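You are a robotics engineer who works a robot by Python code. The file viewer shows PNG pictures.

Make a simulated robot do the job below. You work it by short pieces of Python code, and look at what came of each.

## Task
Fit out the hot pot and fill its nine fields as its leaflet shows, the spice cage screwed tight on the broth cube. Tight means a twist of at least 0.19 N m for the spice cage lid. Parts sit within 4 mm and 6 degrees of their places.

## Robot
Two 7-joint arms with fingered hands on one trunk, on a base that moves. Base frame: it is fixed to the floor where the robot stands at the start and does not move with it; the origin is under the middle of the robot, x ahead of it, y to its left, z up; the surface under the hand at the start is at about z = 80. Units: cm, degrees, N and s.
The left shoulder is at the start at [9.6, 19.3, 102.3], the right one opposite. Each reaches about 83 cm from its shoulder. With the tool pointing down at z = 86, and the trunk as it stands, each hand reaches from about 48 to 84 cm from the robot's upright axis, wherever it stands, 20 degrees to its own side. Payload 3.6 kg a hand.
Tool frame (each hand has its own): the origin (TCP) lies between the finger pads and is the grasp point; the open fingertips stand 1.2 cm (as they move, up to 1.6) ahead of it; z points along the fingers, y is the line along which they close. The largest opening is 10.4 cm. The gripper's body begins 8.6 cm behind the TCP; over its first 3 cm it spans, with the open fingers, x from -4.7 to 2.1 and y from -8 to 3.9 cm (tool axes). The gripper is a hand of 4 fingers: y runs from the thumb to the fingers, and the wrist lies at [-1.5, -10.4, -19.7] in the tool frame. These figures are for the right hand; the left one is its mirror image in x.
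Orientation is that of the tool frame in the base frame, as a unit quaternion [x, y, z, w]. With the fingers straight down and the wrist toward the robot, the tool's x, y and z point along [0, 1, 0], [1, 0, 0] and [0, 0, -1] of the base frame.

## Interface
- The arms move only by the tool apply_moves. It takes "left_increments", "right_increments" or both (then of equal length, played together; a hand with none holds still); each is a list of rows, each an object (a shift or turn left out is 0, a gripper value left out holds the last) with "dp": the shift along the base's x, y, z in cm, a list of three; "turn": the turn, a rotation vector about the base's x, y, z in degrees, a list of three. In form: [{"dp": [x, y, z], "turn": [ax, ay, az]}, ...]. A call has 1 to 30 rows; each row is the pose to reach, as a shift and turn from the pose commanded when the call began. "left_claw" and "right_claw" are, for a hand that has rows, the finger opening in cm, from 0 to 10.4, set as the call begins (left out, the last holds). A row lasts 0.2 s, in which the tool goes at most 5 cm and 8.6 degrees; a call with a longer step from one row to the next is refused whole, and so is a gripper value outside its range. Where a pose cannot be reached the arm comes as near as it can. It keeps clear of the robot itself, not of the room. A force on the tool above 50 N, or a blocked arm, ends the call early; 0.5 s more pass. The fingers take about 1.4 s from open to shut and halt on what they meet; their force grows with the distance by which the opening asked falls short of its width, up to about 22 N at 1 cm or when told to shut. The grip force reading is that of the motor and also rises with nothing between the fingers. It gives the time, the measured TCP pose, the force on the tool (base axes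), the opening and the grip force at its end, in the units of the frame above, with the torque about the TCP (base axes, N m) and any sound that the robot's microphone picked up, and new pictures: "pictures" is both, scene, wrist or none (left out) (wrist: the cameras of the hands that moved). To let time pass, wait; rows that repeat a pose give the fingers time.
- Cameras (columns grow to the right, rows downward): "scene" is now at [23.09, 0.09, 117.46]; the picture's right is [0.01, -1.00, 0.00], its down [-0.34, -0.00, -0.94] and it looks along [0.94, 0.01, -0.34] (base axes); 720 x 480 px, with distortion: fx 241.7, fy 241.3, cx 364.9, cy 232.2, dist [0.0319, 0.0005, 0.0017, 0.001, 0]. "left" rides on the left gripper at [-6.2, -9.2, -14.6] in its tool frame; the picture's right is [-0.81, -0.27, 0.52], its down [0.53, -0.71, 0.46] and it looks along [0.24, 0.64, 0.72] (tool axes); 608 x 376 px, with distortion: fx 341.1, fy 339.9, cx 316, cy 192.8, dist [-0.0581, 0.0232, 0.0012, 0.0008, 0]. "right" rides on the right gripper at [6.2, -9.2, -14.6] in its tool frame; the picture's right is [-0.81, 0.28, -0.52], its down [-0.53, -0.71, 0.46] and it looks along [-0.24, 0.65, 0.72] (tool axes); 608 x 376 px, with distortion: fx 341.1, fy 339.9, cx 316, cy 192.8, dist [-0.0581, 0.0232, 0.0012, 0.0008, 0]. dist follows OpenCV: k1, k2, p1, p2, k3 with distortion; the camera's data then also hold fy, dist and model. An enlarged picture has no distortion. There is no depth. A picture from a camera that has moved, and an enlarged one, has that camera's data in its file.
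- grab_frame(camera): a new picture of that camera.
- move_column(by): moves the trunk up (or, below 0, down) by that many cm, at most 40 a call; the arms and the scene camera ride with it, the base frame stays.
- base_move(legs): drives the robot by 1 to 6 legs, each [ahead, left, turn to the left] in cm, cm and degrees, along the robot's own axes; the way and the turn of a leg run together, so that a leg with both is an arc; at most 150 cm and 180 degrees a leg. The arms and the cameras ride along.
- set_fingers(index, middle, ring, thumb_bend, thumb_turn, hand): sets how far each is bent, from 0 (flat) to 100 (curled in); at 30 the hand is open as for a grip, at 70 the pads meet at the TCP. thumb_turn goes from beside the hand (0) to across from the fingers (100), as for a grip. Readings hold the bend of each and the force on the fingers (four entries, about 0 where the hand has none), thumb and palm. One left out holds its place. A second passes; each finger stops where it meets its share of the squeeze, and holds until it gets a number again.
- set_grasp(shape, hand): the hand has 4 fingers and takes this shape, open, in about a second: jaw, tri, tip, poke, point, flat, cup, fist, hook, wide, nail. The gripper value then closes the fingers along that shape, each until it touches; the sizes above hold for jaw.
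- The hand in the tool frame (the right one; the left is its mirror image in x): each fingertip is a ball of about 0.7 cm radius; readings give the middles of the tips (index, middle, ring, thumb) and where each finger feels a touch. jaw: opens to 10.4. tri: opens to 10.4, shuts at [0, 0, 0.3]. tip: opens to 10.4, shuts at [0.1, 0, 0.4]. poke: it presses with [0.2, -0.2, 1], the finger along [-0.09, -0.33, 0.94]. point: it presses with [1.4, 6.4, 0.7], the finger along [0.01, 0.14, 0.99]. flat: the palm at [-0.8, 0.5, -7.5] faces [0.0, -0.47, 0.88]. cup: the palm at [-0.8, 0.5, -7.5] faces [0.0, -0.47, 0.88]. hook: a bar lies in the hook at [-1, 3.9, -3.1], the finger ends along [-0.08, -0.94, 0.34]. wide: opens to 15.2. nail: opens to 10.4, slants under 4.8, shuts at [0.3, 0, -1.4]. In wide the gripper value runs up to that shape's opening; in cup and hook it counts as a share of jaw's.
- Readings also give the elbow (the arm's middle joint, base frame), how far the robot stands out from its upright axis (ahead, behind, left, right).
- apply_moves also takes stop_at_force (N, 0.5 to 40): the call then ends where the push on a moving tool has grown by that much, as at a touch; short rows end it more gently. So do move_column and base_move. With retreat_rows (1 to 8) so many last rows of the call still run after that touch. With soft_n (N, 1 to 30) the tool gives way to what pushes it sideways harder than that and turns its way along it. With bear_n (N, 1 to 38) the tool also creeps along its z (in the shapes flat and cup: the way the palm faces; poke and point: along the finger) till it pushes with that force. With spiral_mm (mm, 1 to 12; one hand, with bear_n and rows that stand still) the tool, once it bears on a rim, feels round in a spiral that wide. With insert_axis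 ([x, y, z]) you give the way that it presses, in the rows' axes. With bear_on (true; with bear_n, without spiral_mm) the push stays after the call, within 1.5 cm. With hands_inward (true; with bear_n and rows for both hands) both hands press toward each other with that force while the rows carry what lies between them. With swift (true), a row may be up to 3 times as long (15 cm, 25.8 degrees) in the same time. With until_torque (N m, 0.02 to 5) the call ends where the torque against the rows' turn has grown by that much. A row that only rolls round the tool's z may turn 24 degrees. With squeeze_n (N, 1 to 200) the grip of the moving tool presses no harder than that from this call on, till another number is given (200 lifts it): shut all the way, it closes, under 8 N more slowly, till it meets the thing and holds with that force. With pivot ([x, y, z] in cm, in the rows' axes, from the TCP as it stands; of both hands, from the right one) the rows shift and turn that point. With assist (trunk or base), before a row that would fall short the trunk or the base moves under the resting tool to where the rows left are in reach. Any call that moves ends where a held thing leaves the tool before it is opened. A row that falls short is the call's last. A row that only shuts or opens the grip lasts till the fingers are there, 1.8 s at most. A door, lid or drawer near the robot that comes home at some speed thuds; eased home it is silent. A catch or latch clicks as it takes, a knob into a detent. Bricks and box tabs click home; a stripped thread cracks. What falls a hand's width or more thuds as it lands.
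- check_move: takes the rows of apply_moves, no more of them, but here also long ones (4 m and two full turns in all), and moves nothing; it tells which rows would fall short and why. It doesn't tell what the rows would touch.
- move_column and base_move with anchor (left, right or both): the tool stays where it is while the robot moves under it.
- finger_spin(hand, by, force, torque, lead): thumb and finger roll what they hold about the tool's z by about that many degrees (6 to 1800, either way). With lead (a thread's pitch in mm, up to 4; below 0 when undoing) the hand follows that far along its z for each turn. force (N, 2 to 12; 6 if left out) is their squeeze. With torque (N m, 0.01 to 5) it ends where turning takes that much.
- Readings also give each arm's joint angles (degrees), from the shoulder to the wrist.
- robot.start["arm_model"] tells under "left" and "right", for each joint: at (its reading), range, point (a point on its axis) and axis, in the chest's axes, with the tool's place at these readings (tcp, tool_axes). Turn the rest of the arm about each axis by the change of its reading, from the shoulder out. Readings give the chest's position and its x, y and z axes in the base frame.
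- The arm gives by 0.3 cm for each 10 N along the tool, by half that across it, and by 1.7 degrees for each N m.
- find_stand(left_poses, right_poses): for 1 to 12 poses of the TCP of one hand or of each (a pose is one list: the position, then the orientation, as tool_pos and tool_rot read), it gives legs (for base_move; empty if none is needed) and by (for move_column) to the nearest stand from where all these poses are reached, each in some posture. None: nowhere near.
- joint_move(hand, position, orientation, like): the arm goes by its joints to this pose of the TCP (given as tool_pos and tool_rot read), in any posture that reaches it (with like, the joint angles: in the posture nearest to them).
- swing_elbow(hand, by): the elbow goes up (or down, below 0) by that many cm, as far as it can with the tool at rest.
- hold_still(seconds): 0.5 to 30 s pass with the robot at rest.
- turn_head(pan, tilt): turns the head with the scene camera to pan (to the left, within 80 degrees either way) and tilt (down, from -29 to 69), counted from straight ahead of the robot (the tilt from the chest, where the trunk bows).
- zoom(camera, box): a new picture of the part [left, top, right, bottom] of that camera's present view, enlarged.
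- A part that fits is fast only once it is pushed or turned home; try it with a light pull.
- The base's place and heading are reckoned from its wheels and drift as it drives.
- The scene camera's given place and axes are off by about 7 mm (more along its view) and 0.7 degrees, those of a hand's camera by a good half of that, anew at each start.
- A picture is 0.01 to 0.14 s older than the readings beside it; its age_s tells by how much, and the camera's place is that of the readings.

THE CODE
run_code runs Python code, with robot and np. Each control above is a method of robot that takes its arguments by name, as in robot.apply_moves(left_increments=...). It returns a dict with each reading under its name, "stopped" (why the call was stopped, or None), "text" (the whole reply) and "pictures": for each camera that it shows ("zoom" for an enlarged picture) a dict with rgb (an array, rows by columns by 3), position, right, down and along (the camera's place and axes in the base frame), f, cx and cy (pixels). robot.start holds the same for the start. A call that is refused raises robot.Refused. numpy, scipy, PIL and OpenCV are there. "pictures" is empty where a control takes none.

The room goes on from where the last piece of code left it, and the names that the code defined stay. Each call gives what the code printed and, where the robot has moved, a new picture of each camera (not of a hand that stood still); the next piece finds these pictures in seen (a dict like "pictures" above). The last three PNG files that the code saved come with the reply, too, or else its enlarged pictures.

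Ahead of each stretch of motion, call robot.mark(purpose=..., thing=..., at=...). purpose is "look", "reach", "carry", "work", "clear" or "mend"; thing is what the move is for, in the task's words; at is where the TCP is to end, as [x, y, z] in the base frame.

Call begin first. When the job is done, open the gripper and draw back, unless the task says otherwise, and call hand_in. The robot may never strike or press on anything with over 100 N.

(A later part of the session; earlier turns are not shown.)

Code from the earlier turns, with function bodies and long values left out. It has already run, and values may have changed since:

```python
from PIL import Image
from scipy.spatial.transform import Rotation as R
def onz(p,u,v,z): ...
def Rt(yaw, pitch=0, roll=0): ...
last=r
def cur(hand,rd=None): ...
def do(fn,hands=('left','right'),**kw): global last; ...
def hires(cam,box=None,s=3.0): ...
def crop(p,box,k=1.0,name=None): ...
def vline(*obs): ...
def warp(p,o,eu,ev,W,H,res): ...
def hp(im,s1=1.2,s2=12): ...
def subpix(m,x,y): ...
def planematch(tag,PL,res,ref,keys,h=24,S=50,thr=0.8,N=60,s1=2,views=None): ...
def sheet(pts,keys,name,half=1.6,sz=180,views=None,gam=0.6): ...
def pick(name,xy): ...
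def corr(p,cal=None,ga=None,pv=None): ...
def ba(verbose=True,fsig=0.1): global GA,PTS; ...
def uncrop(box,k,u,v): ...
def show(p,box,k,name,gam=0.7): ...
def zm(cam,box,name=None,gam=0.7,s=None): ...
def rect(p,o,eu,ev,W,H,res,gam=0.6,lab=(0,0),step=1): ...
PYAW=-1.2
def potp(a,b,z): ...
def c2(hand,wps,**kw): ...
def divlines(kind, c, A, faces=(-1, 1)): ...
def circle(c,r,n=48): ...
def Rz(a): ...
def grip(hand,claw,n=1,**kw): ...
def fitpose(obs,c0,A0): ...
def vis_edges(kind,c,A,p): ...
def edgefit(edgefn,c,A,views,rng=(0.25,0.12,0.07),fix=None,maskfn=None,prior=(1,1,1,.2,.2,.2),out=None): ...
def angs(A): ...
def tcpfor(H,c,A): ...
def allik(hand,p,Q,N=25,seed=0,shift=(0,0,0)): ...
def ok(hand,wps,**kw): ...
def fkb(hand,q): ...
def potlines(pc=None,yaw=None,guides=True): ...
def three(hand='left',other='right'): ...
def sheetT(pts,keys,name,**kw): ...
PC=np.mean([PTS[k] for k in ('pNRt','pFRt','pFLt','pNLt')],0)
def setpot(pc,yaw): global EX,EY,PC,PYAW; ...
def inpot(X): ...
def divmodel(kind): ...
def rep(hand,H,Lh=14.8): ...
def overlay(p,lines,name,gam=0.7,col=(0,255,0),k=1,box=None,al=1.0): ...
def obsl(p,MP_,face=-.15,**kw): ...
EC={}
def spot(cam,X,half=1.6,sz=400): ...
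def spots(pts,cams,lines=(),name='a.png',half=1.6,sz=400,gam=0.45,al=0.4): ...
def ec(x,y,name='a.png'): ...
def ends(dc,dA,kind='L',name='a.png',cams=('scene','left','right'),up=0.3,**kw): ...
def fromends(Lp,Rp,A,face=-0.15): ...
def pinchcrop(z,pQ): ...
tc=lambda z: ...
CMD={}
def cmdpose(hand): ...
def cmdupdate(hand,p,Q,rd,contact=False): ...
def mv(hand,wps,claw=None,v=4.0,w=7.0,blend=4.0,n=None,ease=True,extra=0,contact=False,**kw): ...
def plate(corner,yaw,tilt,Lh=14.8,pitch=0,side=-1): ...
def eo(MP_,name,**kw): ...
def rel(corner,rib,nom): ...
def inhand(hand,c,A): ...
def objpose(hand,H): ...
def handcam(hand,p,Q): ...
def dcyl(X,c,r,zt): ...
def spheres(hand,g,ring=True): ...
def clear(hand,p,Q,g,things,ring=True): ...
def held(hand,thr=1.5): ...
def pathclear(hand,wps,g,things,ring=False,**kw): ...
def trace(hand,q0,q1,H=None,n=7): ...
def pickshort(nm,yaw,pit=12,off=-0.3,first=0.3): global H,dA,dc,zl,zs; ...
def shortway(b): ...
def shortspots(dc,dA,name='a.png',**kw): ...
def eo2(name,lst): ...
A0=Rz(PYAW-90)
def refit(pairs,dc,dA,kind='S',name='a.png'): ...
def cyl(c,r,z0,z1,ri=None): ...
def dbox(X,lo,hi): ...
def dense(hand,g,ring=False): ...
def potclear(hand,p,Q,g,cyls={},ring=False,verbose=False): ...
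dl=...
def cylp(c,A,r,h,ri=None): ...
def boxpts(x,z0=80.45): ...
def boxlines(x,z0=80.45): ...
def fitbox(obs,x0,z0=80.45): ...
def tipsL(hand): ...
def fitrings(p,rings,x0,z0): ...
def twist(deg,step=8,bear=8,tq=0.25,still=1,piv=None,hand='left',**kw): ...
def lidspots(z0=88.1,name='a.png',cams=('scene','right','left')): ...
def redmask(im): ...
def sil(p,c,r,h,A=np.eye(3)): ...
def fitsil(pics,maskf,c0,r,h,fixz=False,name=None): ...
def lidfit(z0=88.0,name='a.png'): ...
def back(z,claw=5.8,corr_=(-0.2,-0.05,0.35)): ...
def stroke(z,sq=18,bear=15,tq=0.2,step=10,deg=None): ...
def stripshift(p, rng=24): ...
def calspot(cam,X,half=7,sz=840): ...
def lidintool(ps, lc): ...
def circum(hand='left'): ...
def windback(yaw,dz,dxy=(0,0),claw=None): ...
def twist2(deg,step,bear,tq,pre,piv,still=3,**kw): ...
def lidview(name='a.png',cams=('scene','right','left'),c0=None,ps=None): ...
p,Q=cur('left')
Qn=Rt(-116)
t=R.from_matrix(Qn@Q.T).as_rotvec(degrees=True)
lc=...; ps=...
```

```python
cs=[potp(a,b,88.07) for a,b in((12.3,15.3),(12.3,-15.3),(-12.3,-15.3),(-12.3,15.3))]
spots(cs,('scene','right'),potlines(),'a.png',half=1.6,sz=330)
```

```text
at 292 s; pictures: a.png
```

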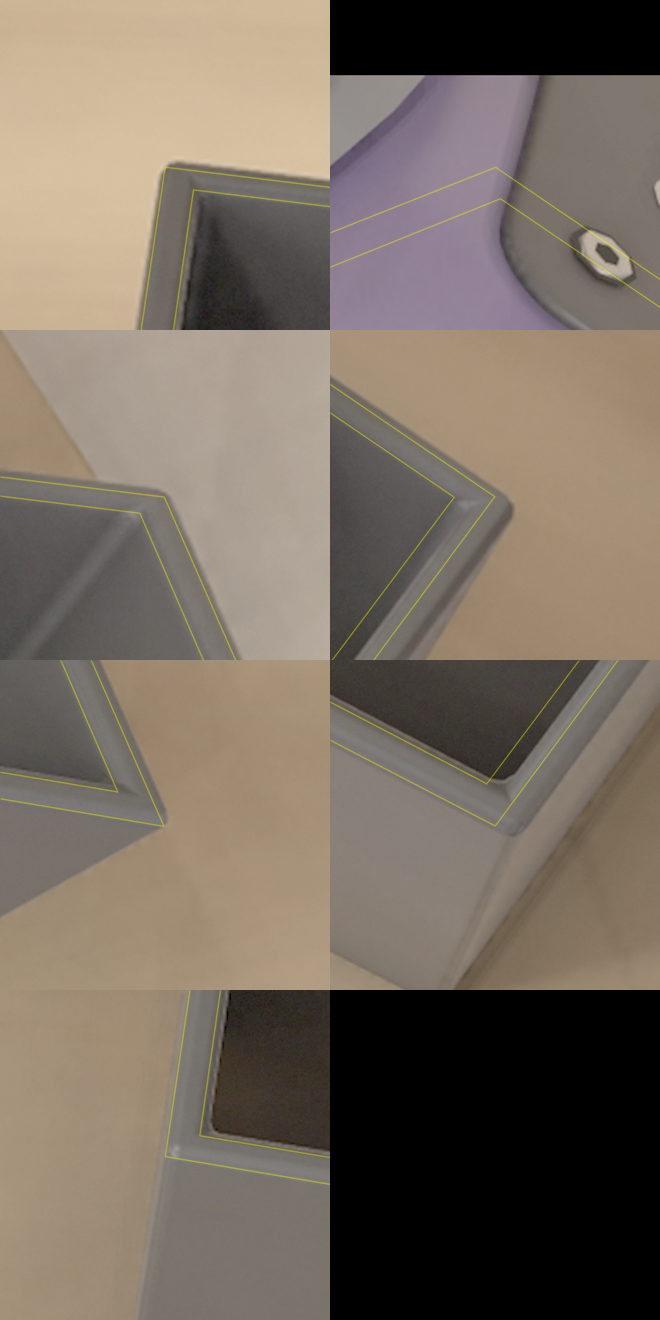

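```python
p,Q=cmdpose('left')
mv('left',[(p+[0.26,0.17,-0.1],None),(p+[0.26,0.17,-0.55],None)],v=0.2,blend=0.05,stop_at_force=2.5,contact=True)
grip('left',5.6,1)
robot.mark(purpose='work',thing='spice cage lid',at=list(potp(0,0,90.5)))
p,Q=cmdpose('left');sh=Q@np.array([-0.12,-0.22,0])
mv('left',[(p+sh+[0,0,1.95],None)],v=0.7,ease=False)
grip('left',4.4,1);print(last['left_fingertips'],circum())
lc,ps=lidview(c0=potp(0,0.1,87.75));Y=lidintool([ps[0],ps[1],calspot('left',potp(0,0,87.5),6.5,650)],lc)
```

```text
t 293.7 stopped: None
left [ 66.14 -17.99  89.18] ypr [-57.95  -0.09   0.33] F [0.0, 0.8, 0.8] T [0.03, 0.02, 0.01] gap 4.67 grip 11.7 ff [6.6, 4.7, 0.0, 0.0, 11.9, 0.0] q [118.  12. -90.  92.  70. -56.  27.] elb [53.84, 19.61, 109.09]
  > left_touch: [[-0.81, 2.57, 0.42], [0.59, 2.37, 0.32], -, [-0.18, -2.87, 0.28]]
  > left joints allow a turn about the tool's z of: [80.0, -110.0]
  err [ 0.06 -0.04  0.14] [ 0.06 -0.22 -0.03]
t 295.0 stopped: None
left [ 66.03 -17.92  89.1 ] ypr [-57.95  -0.06   0.22] F [-0.5, -0.1, -0.3] T [0.01, 0.02, -0.04] gap 5.59 grip 0.0 ff [0.0, 0.0, 0.1, 0.0, 0.0, 0.1] q [118.  12. -90.  92.  70. -56.  27.] elb [53.84, 19.61, 109.09]
  > left_mean force: [0.3, -0.11, 0.91]
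  > right_mean force: [-0.27, -0.09, 0.19]
  > left joints allow a turn about the tool's z of: [80.0, -110.0]
t 296.1 stopped: None
left [ 65.84 -17.91  90.91] ypr [-57.95  -0.06   0.22] F [-0.4, -1.1, -0.5] T [-0.02, 0.01, -0.02] gap 5.53 grip 0.1 ff [0.0, 0.1, 0.0, 0.1, 0.1, 0.0] q [120.  12. -88.  93.  72. -58.  27.] elb [53.86, 19.69, 110.0]
  > left joints allow a turn about the tool's z of: [80.0, -110.0]
  err [-0.02 -0.08 -0.08] [ 0.03 -0.11 -0.03]
t 297.2 stopped: None
left [ 65.8  -17.87  90.86] ypr [-57.95  -0.06   0.22] F [0.6, 0.3, -0.1] T [0.0, -0.02, -0.01] gap 4.13 grip 0.2 ff [0.0, 0.0, 0.1, 0.0, 0.1, 0.1] q [120.  12. -88.  93.  72. -58.  27.] elb [54.04, 19.88, 110.08]
  > left_mean force: [0.01, -0.03, 0.13]
  > right_mean force: [0.1, 0.19, 0.14]
  > left joints allow a turn about the tool's z of: [80.0, -110.0]
[[-0.88, 2.93, 0.47], [0.9, 2.73, 0.35], [2.52, -0.67, -5.62], [0.04, -2.97, 0.31]] (array([-0.31, -0.  ]), np.float64(2.9877897837756353), np.float64(0.37666666666666665))
scene shift cm [ 0.11 -0.02]
right shift cm [0.25 0.16]
left shift cm [-0.32 -0.19]
lid bottom centre [-0.06  0.13 87.77]
left shift cm [-0.33 -0.18]
lid top by hand cam, rel TCP (base) [-0.03  0.02 -1.08] tool [-0.02 -0.03  1.08]
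at 297 s; pictures: scene, left, a.png
```

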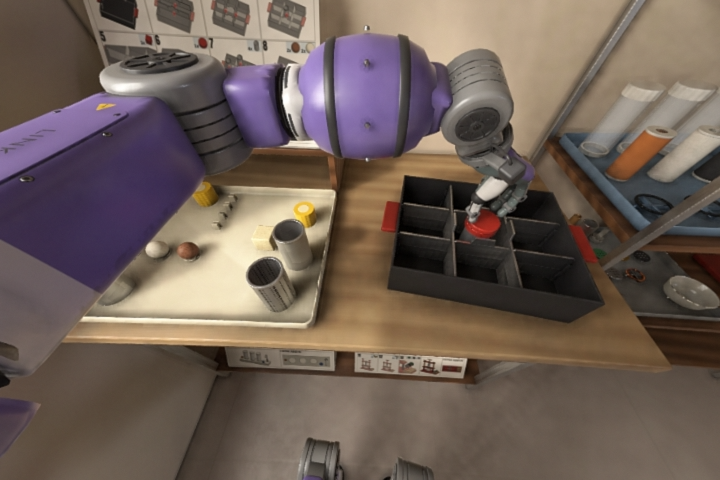

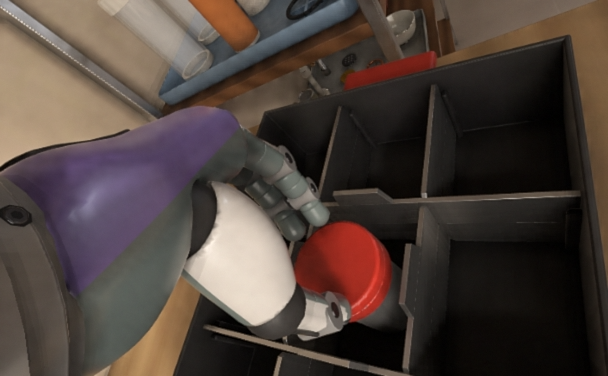

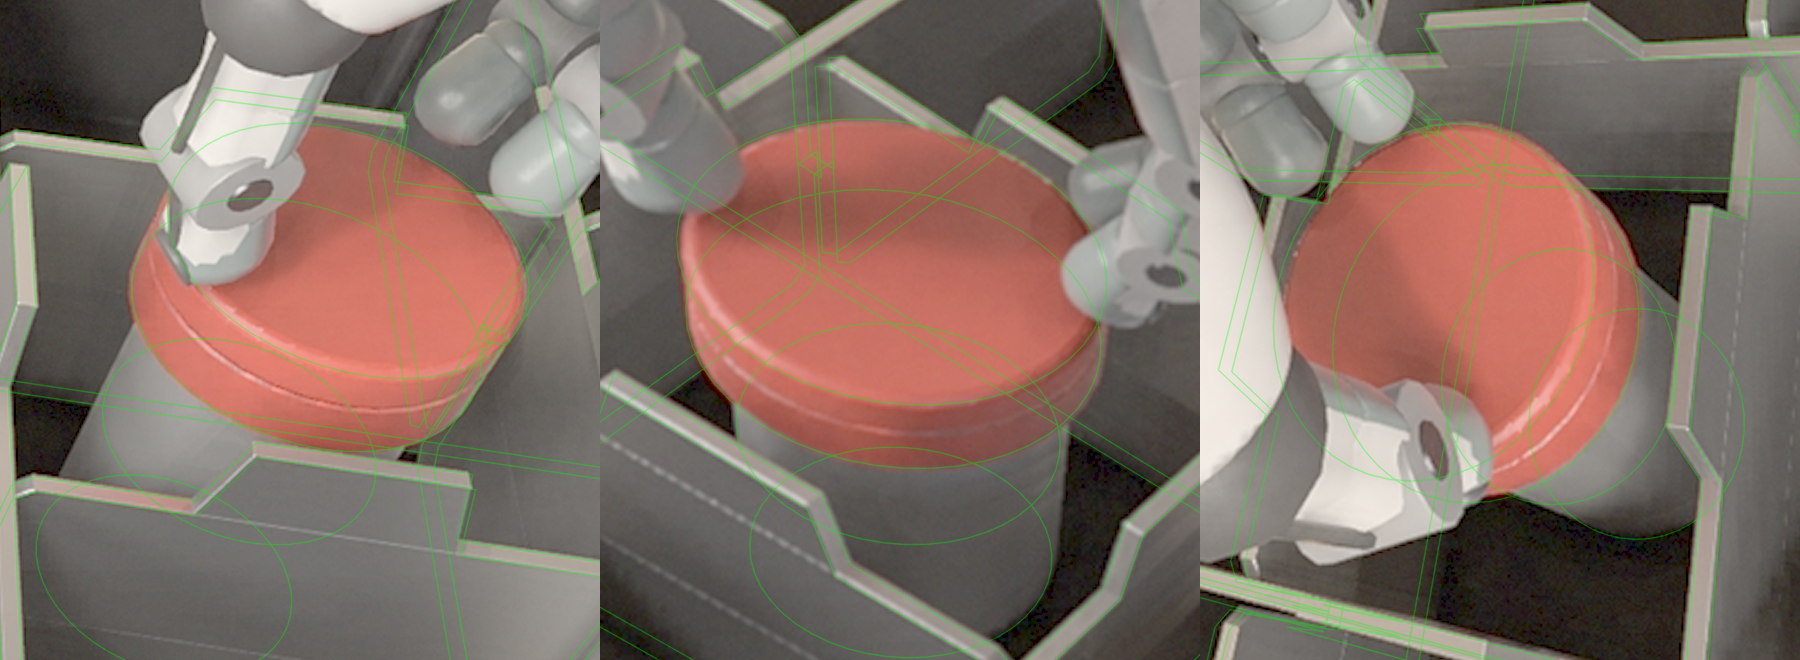

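```python
twist2(-66,3.5,32,0.27,[0,0,0],[0.08,-0.1,0],still=7,soft_n=2)
lc,ps=lidview(c0=potp(0,0.1,87.7))
```

```text
t 300.6 stopped: stopped in row 15 (left hand): the torque grew by the amount asked; the commanded pose is now the measured one
left [ 65.6  -17.82  84.87] ypr [-75.98  -0.72   1.18] F [-6.3, 4.9, 1.8] T [-0.29, -0.33, 0.47] gap 3.99 grip 0.0 ff [0.7, 7.9, 13.4, 0.0, 5.6, 0.0] q [112.  12. -88.  86.  80. -51.  -2.] elb [53.51, 19.8, 105.51]
  > left_touch: [[-0.98, 2.32, 0.43], [0.28, 5.58, -3.27], [3.54, 2.42, -3.59], [0.08, -4.75, -3.91]]
  > left joints allow a turn about the tool's z of: [70.0, -130.0]
  > stopped in row 15 (left hand): the torque grew by the amount asked; the commanded pose is now the measured one
[[-0.88, 2.93, 0.47], [1.05, 2.79, 0.34], [2.48, -0.98, -5.6], [0.06, -2.79, 0.27]] (array([-0.11,  0.12]), np.float64(2.9138585226837597), np.float64(0.36000000000000004))
scene shift cm [-0.04 -0.04]
right shift cm [0.45 0.06]
left shift cm [-0.13 -0.3 ]
lid bottom centre [-1.12  0.07 87.89]
at 301 s; pictures: scene, left, a.png
```

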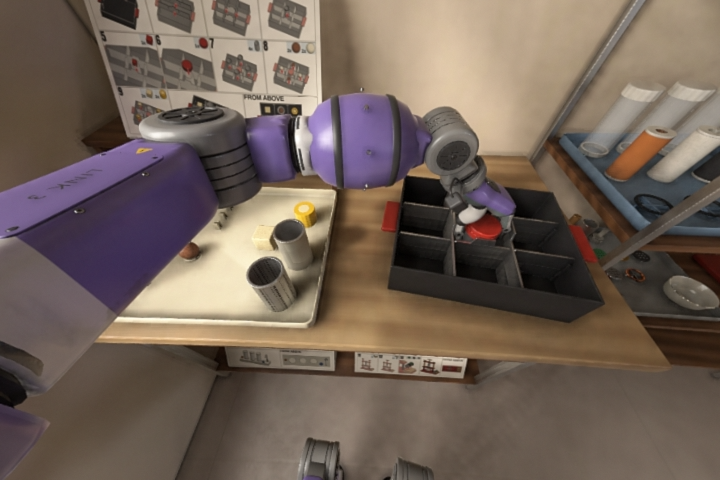

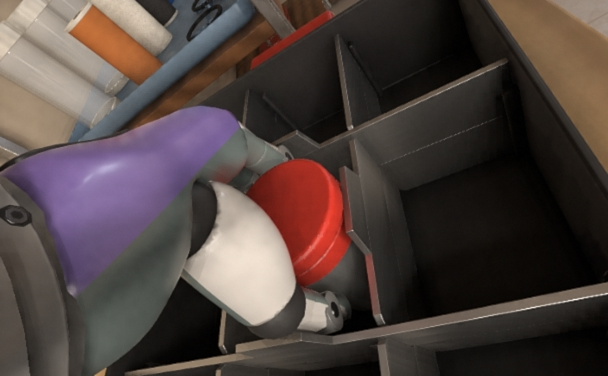

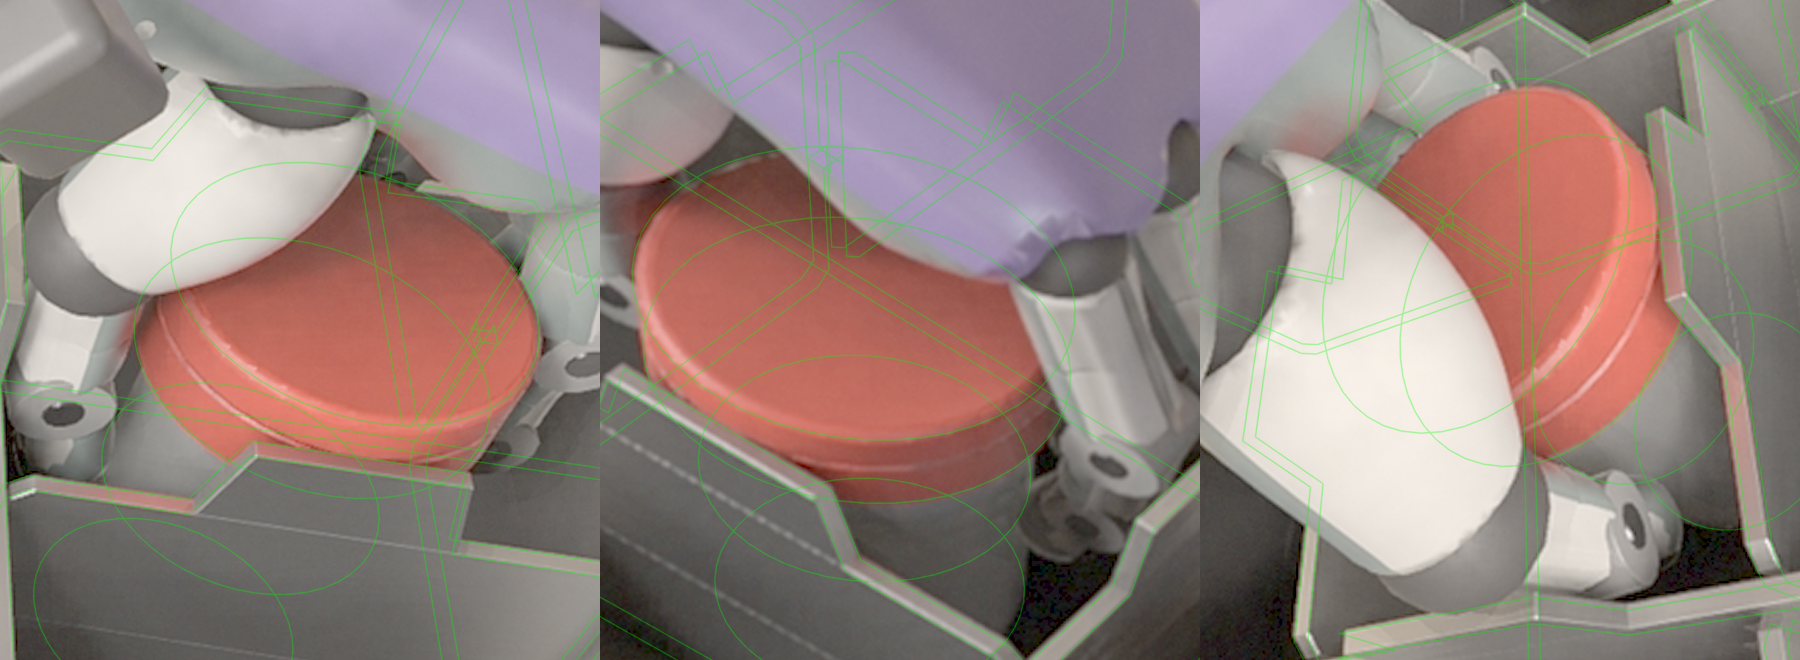

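```python
robot.mark(purpose='mend',thing='spice cage',at=list(potp(0,0,87.2)))
p,Q=cur('left');CMD.pop('left',None)
mv('left',[(p+[-0.15,0.1,0.6],Rt(-72)),(p+[-0.25,0.1,2.1],Rt(-62))],v=0.3,w=2,blend=0.2,stop_at_force=15)
print(last['left_fingertips'])
lc,ps=lidview(c0=potp(-1,0.1,87.75))
```

```text
t 303.1 stopped: None
left [ 65.44 -17.88  86.95] ypr [-62.46   0.41  -0.72] F [-0.4, 0.1, -0.4] T [-0.01, -0.03, -0.02] gap 4.53 grip 0.1 ff [0.4, 0.1, 0.1, 0.1, 0.4, 0.1] q [114.  12. -88.  91.  71. -55.  20.] elb [53.51, 19.74, 107.13]
  > left_touch: [[-1.11, 2.61, -0.6], -, -, [-0.08, -2.73, -0.91]]
  > left joints allow a turn about the tool's z of: [80.0, -120.0]
  err [ 0.09 -0.16 -0.02] [ 0.03  0.83 -0.46]
[[-0.88, 2.93, 0.47], [0.78, 2.93, 0.42], [2.52, -0.81, -5.58], [-0.09, -3.0, 0.26]]
scene shift cm [ 0.07 -0.2 ]
right shift cm [ 0.52 -0.21]
left shift cm [ 0.56 -0.25]
lid bottom centre [-0.64 -0.07 87.81]
at 303 s; pictures: scene, left, a.png
```

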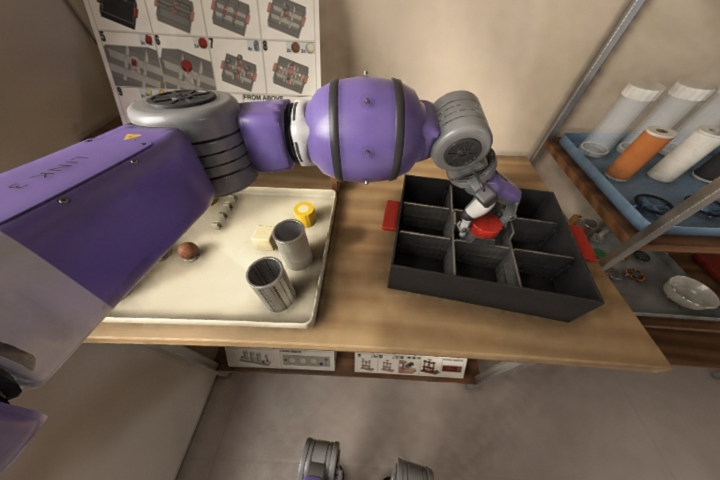

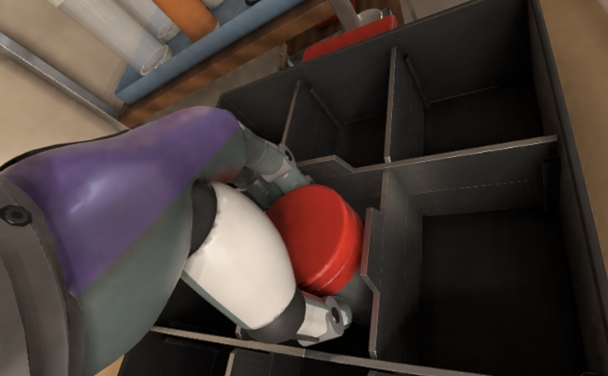

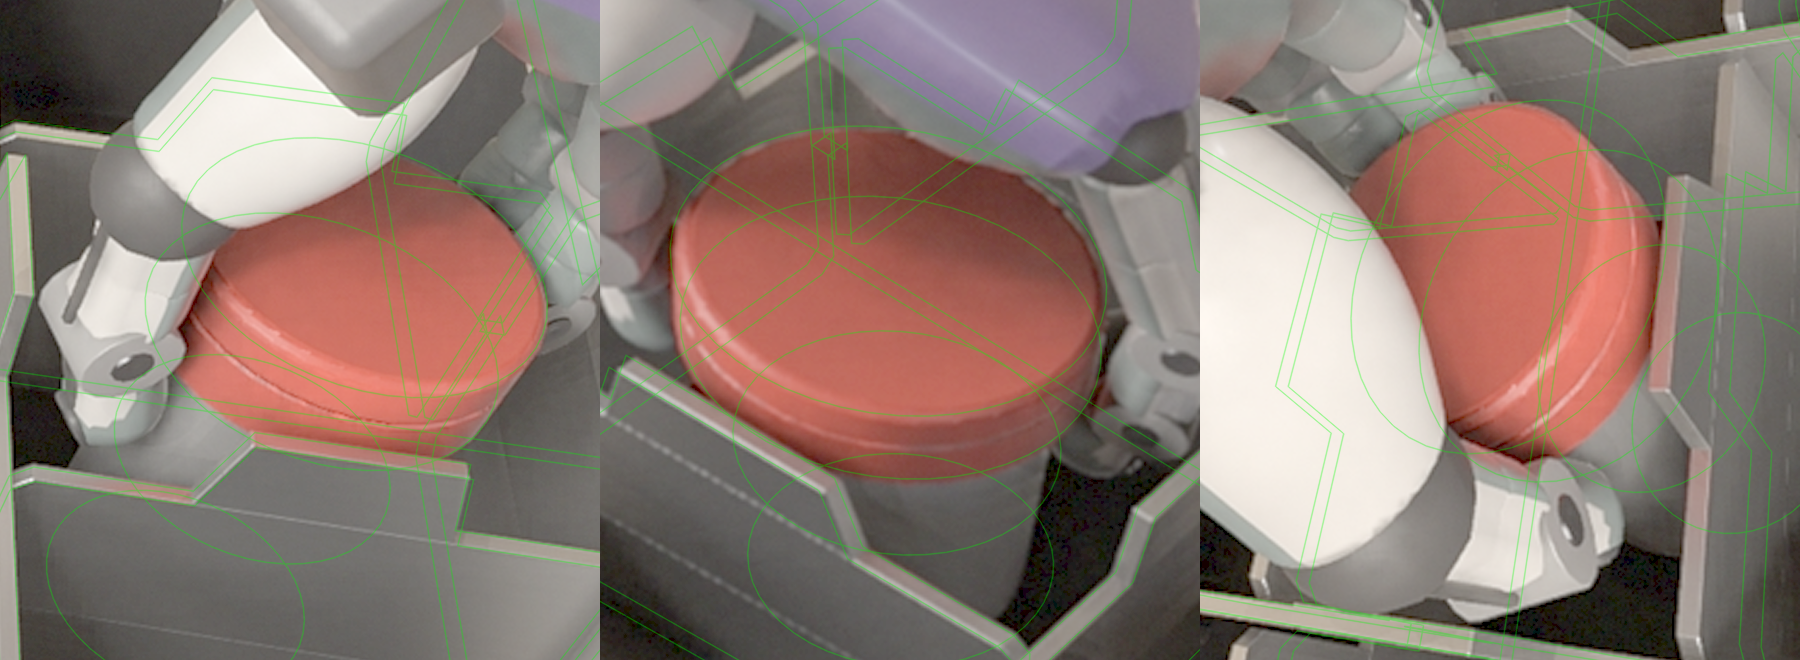

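```python
cs=[potp(a,b,88.07) for a,b in((12.3,15.3),(12.3,-15.3),(-12.3,-15.3),(-12.3,15.3))]
spots(cs,('scene','right'),potlines(),'a.png',half=1.6,sz=330)
p=cur('left')[0]
for yaw in(-56,-62,-70):
    for d in([0,0,0],[-0.3,0,0],[-0.6,0,0]):
        print(yaw,d,[potclear('left',p+d+[0,0,z],Rt(yaw),5.9) for z in(0,0.8,1.6,2.3)])
```

```text
-56 [0, 0, 0] [(0.11, 'St-1', 33), (0.24, 'St-1', 14), (0.43, 'St-1', 32), (0.59, 'Lt1', 17)]
-56 [-0.3, 0, 0] [(0.11, 'St-1', 33), (0.23, 'St-1', 14), (0.42, 'St-1', 32), (0.59, 'St-1', 13)]
-56 [-0.6, 0, 0] [(0.1, 'L-1', 21), (0.22, 'St-1', 14), (0.41, 'St-1', 32), (0.59, 'St-1', 13)]
-62 [0, 0, 0] [(-0.03, 'St-1', 33), (0.09, 'St-1', 14), (0.3, 'St-1', 32), (0.47, 'St-1', 13)]
-62 [-0.3, 0, 0] [(-0.04, 'St-1', 33), (0.09, 'St-1', 14), (0.29, 'St-1', 32), (0.47, 'St-1', 13)]
-62 [-0.6, 0, 0] [(-0.04, 'St-1', 33), (0.08, 'St-1', 14), (0.28, 'St-1', 32), (0.46, 'St-1', 13)]
-70 [0, 0, 0] [(-0.15, 'St-1', 33), (-0.03, 'St-1', 14), (0.19, 'St-1', 32), (0.36, 'St-1', 13)]
-70 [-0.3, 0, 0] [(-0.16, 'St-1', 33), (-0.04, 'St-1', 14), (0.18, 'St-1', 32), (0.36, 'St-1', 13)]
-70 [-0.6, 0, 0] [(-0.17, 'St-1', 33), (-0.05, 'St-1', 14), (0.17, 'St-1', 32), (0.35, 'St-1', 13)]
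at 303 s; pictures: a.png
```

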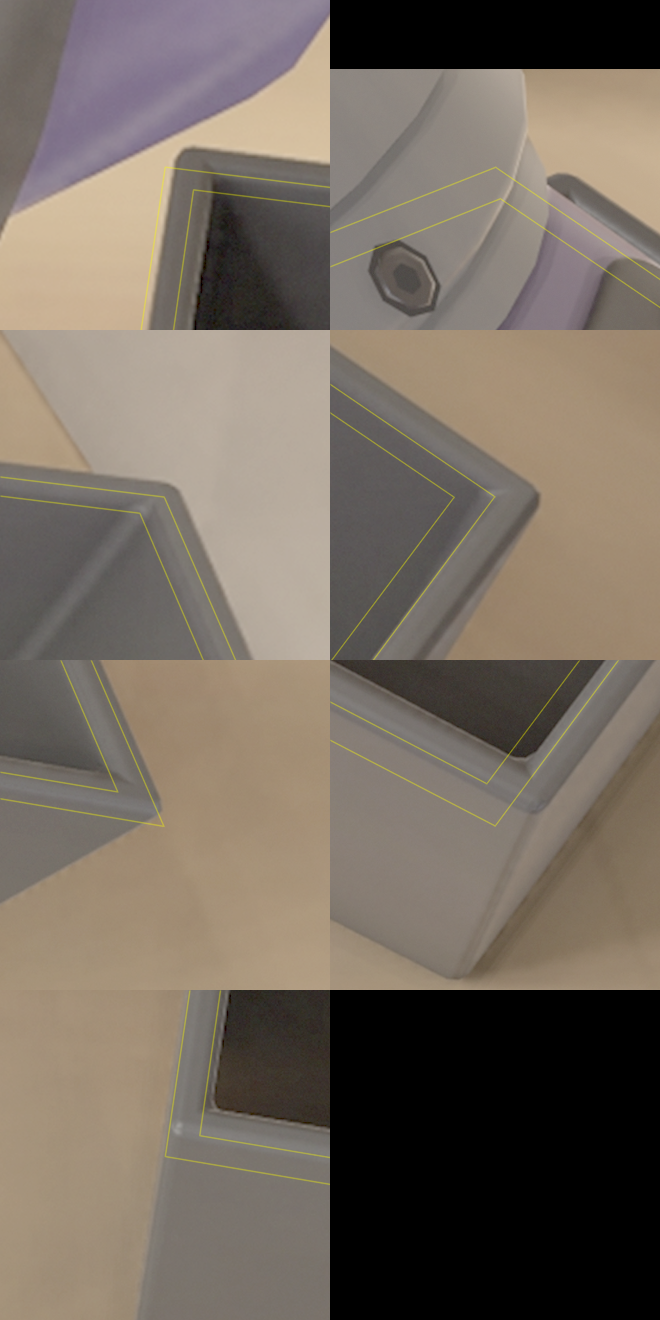

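```python
sh=[(11,-14),(7,-8),(-6,-11),(4,-23)]
D=[onz(EC['a.png'][(i,0)],165+s[0],165+s[1],88.07)-onz(EC['a.png'][(i,0)],165,165,88.07) for i,s in enumerate(sh)];print(np.round(D,2))
def rigid(P,D):
    P=np.array(P)[:,:2]-PC[:2];D=np.array(D)[:,:2];t=D.mean(0);th=np.sum(P[:,0]*(D-t)[:,1]-P[:,1]*(D-t)[:,0])/np.sum(P**2);return t,np.degrees(th)
t,th=rigid(cs,D);print(t,th)
def newpot(t,th):
    global A0,dl
    setpot(PC+np.r_[t,np.zeros(len(PC)-2)],PYAW+th);A0=Rz(PYAW-90);dl=[]
    for s in(-1,1): dl+=divlines('S',potp(0,5*s,80.63),A0)+divlines('L',potp(4*s,0,80.63),Rz(PYAW))
    print(PC,PYAW)
newpot(t,th)
p,Q=cmdpose('left')
grip('left',5.9,1)
lc,ps=lidview(c0=potp(-0.9,0.1,87.75));Y=lidintool([ps[0],ps[1],calspot('left',potp(0,0,87.5),6.5,650)],lc)
```

```text
[[ 0.24 -0.09  0.  ]
 [ 0.14 -0.1   0.  ]
 [ 0.11  0.01  0.  ]
 [ 0.27 -0.01  0.  ]]
[ 0.19 -0.05] -0.23322023897817024
[ 65.76 -17.93  88.1 ] -1.4432202389781703
t 304.0 stopped: None
left [ 65.44 -17.9   86.99] ypr [-62.46   0.41  -0.72] F [-0.5, 0.0, 0.1] T [-0.03, 0.03, 0.0] gap 5.79 grip 0.1 ff [0.0, 0.0, 0.0, 0.0, 0.0, 0.1] q [114.  12. -88.  91.  71. -55.  20.] elb [53.51, 19.74, 107.13]
  > left_mean force: [-0.38, -0.04, -0.03]
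  > right_mean force: [-0.05, 0.22, 0.17]
  > left joints allow a turn about the tool's z of: [80.0, -120.0]
scene shift cm [ 0.04 -0.04]
right shift cm [ 0.33 -0.02]
left shift cm [-0.18 -0.23]
lid bottom centre [-0.9  0.1 87.7]
left shift cm [-0.18 -0.24]
lid top by hand cam, rel TCP (base) [-0.46 -0.08  2.69] tool [-0.48 -0.16 -2.68]
at 304 s; pictures: scene, left, a.png
```

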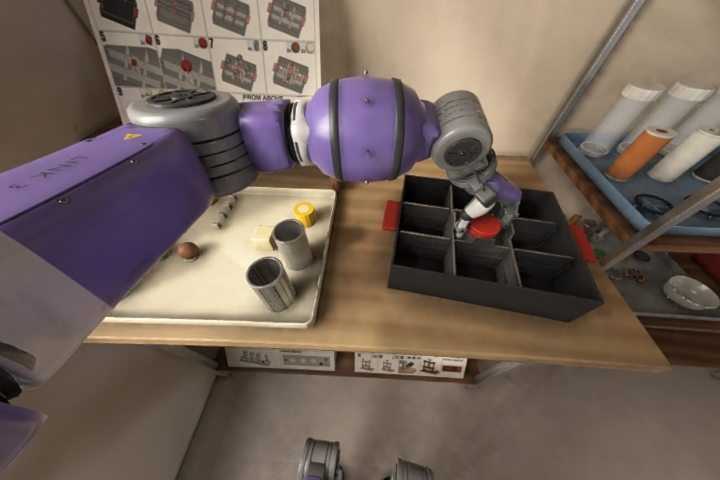

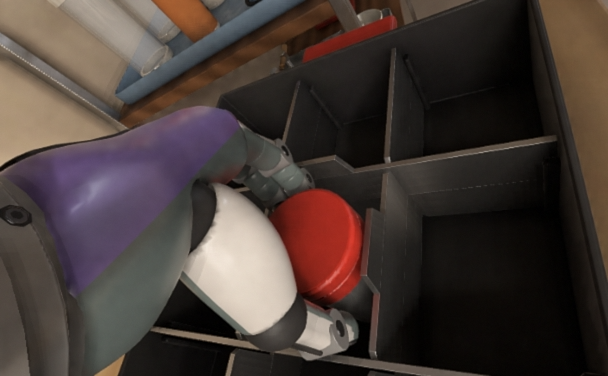

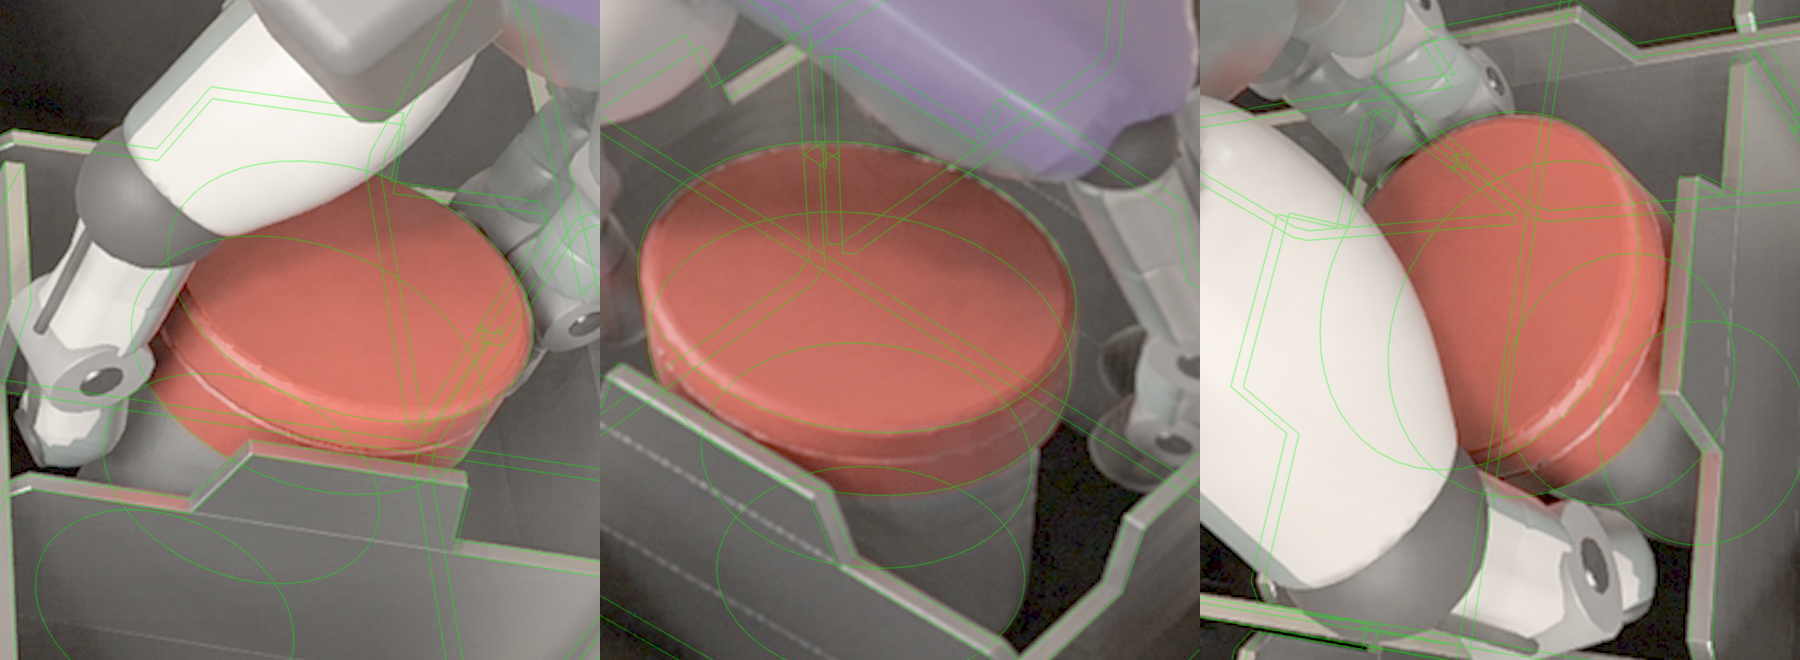

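```python
p,Q=cur('left');CMD.pop('left',None)
mv('left',[(p+[-0.42,-0.08,0.3],Rt(-61)),(p+[-0.42,-0.08,2.3],Rt(-58))],v=0.45,w=2,blend=0.2,stop_at_force=4)
grip('left',0,3,squeeze_n=22)
if not held('left',8): grip('left',0,1)
print(last['left_fingertips'],circum())
if held('left',5):
    p=cmdpose('left')[0]
    mv('left',[(p+[0.05,0,0.4],None),(p+[0.88,-0.1,0.4],Rt(-56))],v=0.3,w=2,blend=0.1)
    lc,ps=lidview(c0=potp(0,0,88.1));Y=lidintool([ps[0],ps[1],calspot('left',potp(0,0,87.5),6.5,650)],lc)
```

```text
t 306.1 stopped: None
left [ 64.99 -17.84  89.33] ypr [-57.84   0.01   0.36] F [-0.2, 0.3, -0.6] T [-0.01, 0.01, 0.0] gap 6.03 grip 0.0 ff [0.0, 0.0, 0.0, 0.1, 0.1, 0.0] q [118.  12. -88.  94.  68. -58.  29.] elb [53.92, 19.51, 108.74]
  > left joints allow a turn about the tool's z of: [90.0, -110.0]
  err [-0.03  0.14  0.04] [ 0.2  -0.3   0.16]
t 307.7 stopped: None
left [ 64.99 -17.86  89.33] ypr [-58.06  -0.09   0.33] F [-0.4, 0.9, -0.2] T [0.0, 0.01, 0.01] gap 4.44 grip 22.3 ff [10.9, 10.6, 0.1, 0.1, 20.9, 0.1] q [118.  12. -88.  94.  68. -58.  29.] elb [53.92, 19.51, 108.74]
  > left_mean force: [0.12, 0.0, 0.04]
  > left_touch: [[-0.77, 2.74, 0.4], [0.76, 2.51, 0.39], -, [-0.01, -2.8, 0.3]]
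  > right_mean force: [-0.13, 0.11, -0.06]
  > left joints allow a turn about the tool's z of: [90.0, -110.0]
[[-0.89, 3.12, 0.4], [0.93, 2.99, 0.47], [2.58, -0.58, -6.36], [-0.02, -3.4, 0.3]] (array([-0.21, -0.11]), np.float64(3.2984862141660543), np.float64(0.38999999999999996))
t 309.5 stopped: None
left [ 65.9  -17.88  89.66] ypr [-56.54   0.14  -0.08] F [-0.6, -0.7, -0.3] T [0.03, -0.04, -0.02] gap 4.4 grip 22.3 ff [10.8, 10.7, 0.0, 0.0, 20.8, 0.0] q [118.  12. -88.  92.  69. -58.  29.] elb [53.8, 19.31, 108.97]
  > left_touch: [[-0.74, 2.75, 0.41], [0.74, 2.68, 0.34], -, [-0.14, -2.82, 0.29]]
  > left joints allow a turn about the tool's z of: [80.0, -110.0]
  err [ 0.02  0.13 -0.05] [ 0.08  0.14 -0.54]
scene shift cm [ 0.04 -0.04]
right shift cm [ 0.29 -0.02]
left shift cm [-0.24 -0.15]
lid bottom centre [-0.13  0.04 87.98]
left shift cm [-0.24 -0.14]
lid top by hand cam, rel TCP (base) [-0.09 -0.08  0.29] tool [-0.12  0.02 -0.29]
at 310 s; pictures: scene, left, a.png
```

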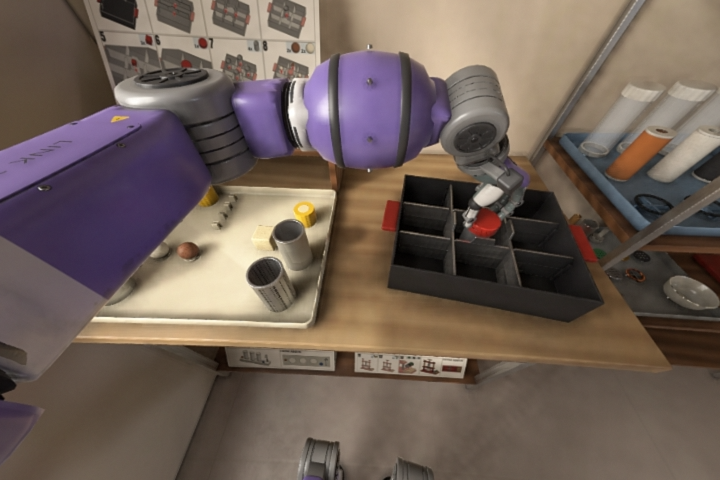

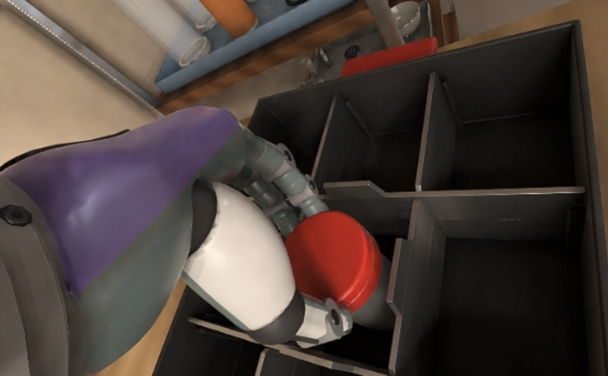

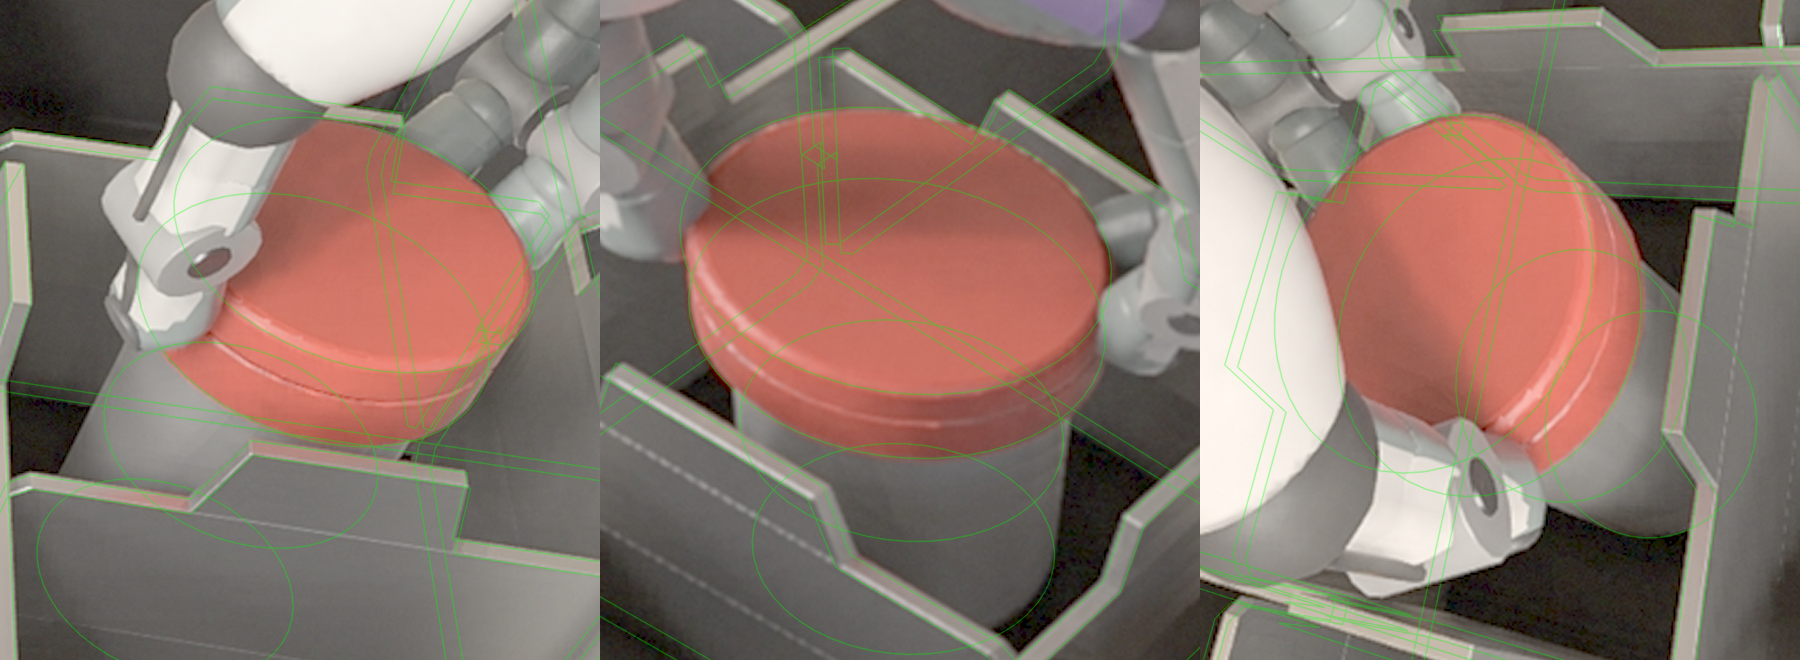

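```python
robot.mark(purpose='work',thing='spice cage lid',at=list(potp(0,0,89.2)))
rows=[{'dp':[0.12,0,-0.1]},{'dp':[0.12,0,-0.35]},{'dp':[0.12,0,-0.65]},{'dp':[0.12,0,-0.95]},{'dp':[0.12,0,-1.2]},{'dp':[0.12,0,-1.4]},{'dp':[0.12,0,-1.4]},{'dp':[0.12,0,-1.4]}]
do(robot.apply_moves,('left',),left_increments=rows);CMD.pop('left',None);print(last['left_fingertips'])
lc,ps=lidview(c0=potp(0,0,87.7));Y=lidintool([ps[0],ps[1],calspot('left',potp(0,0,87.5),6.5,650)],lc)
```

```text
t 311.3 stopped: None
left [ 66.15 -18.06  89.13] ypr [-56.39  -0.47  -0.02] F [-2.5, 2.8, 16.0] T [0.05, 0.06, -0.03] gap 4.4 grip 22.2 ff [11.2, 9.9, 0.0, 0.0, 23.3, 0.1] q [117.  12. -88.  92.  68. -57.  29.] elb [53.67, 19.41, 108.57]
  > left_mean force: [-1.71, 2.85, 16.67]
  > left_touch: [[-0.74, 2.54, 0.48], [0.71, 2.59, 0.39], -, [-0.01, -2.84, 0.32]]
  > right_mean force: [-0.02, 0.39, 0.0]
  > left joints allow a turn about the tool's z of: [80.0, -110.0]
[[-0.88, 2.91, 0.36], [0.93, 2.96, 0.33], [2.45, -0.39, -6.63], [0.09, -3.46, 0.32]]
scene shift cm [ 0.04 -0.04]
right shift cm [0.27 0.  ]
left shift cm [-0.29 -0.12]
lid bottom centre [ 0.07  0.11 87.72]
left shift cm [-0.28 -0.12]
lid top by hand cam, rel TCP (base) [-0.11  0.19  0.58] tool [ 0.02 -0.21 -0.58]
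at 311 s; pictures: scene, left, a.png
```

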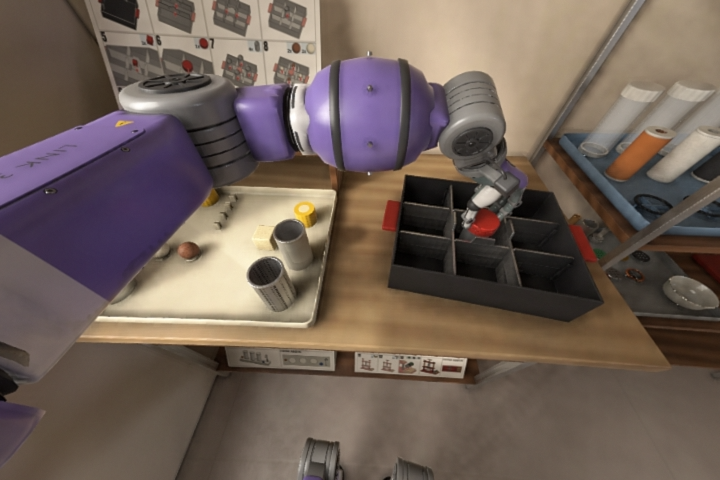

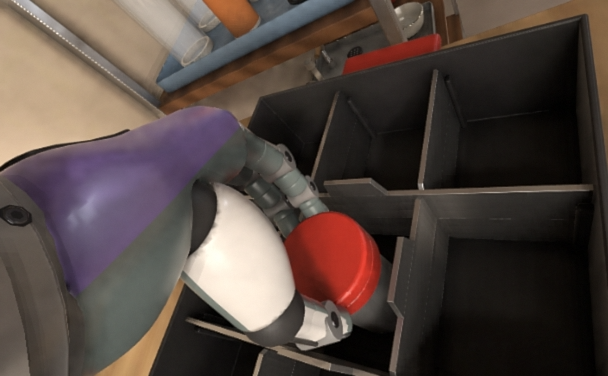

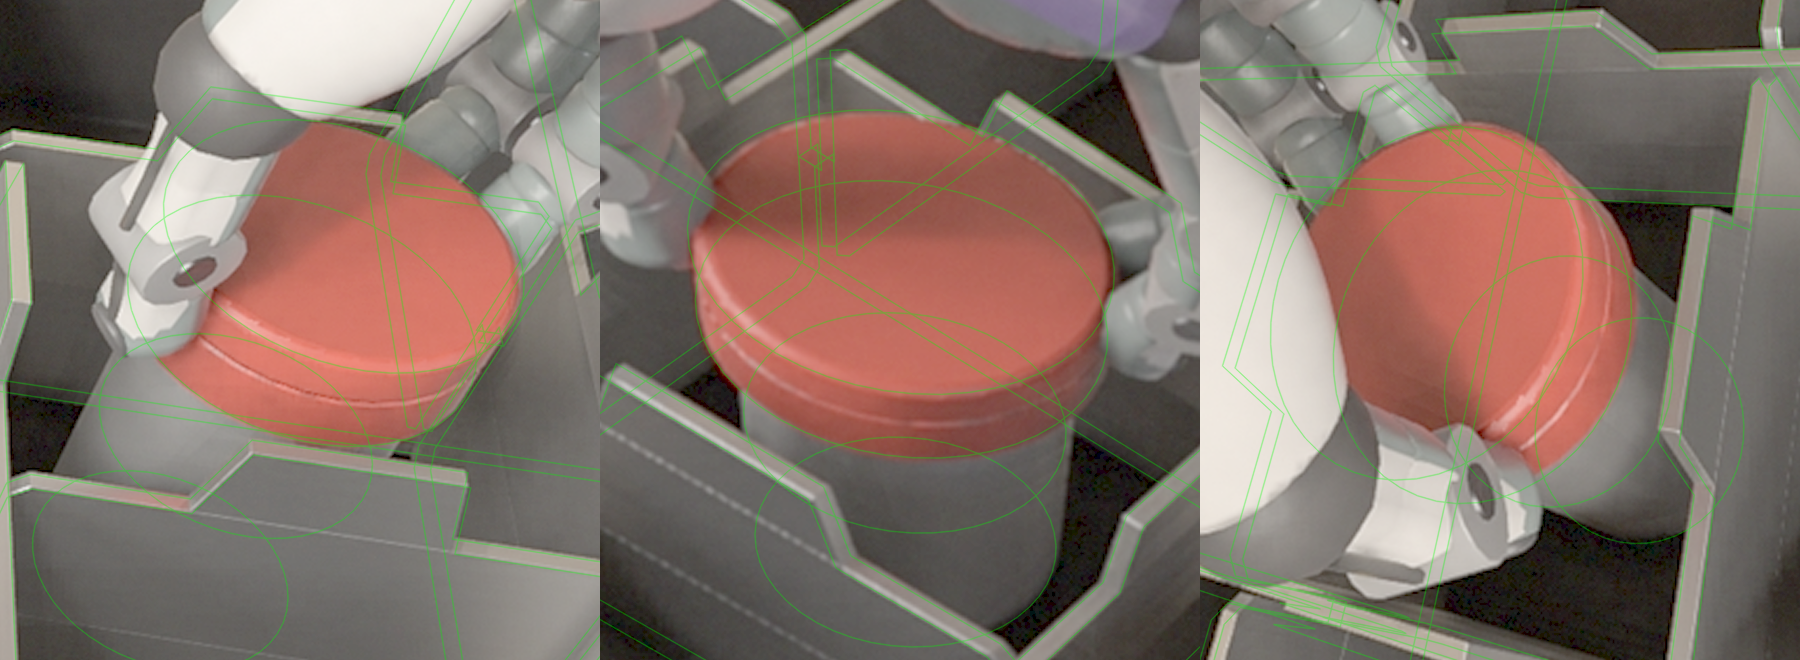

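```python
d=np.array([-0.22,0.33,-0.65]);f=lambda v:[float(x) for x in v]
rows=[{'dp':f(d*s)} for s in(0.35,0.7,1)]+[{'dp':f(d+[0,0,-0.01*i]),'turn':[0,0,-3.0*i]} for i in range(1,10)]
rows+=[rows[-1]]*2
do(robot.apply_moves,('left',),left_increments=rows,pivot=[0.08,-0.1,0],until_torque=0.3);CMD.pop('left',None);print(last['left_fingertips'])
lc,ps=lidview(c0=potp(0,0,87.7));Y=lidintool([ps[0],ps[1],calspot('left',potp(0,0,87.5),6.5,650)],lc)
```

```text
t 315.0 stopped: None
left [ 65.87 -17.91  89.12] ypr [-82.43  -0.92   0.05] F [0.3, -2.2, 27.1] T [0.0, 0.05, 0.2] gap 4.51 grip 22.4 ff [15.1, 11.8, 0.0, 0.0, 24.3, 0.1] q [114.  11. -84.  82.  91. -57. -14.] elb [53.9, 19.03, 107.2]
  > left_mean force: [0.96, -1.64, 26.94]
  > left_touch: [[-0.65, 2.72, 0.54], [0.82, 2.47, 0.26], -, [-0.4, -2.81, 0.24]]
  > right_mean force: [0.09, 0.34, -0.18]
  > left joints allow a turn about the tool's z of: [60.0, -140.0]
[[-0.87, 3.07, 0.41], [0.99, 2.86, 0.22], [2.45, -0.39, -6.63], [-0.41, -3.14, 0.33]]
scene shift cm [ 0.04 -0.04]
right shift cm [0.25 0.  ]
left shift cm [-0.39 -0.42]
lid bottom centre [-0.25  0.17 87.64]
left shift cm [-0.38 -0.42]
lid top by hand cam, rel TCP (base) [-0.21 -0.23  0.65] tool [-0.24  0.21 -0.64]
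at 315 s; pictures: scene, left, a.png
```

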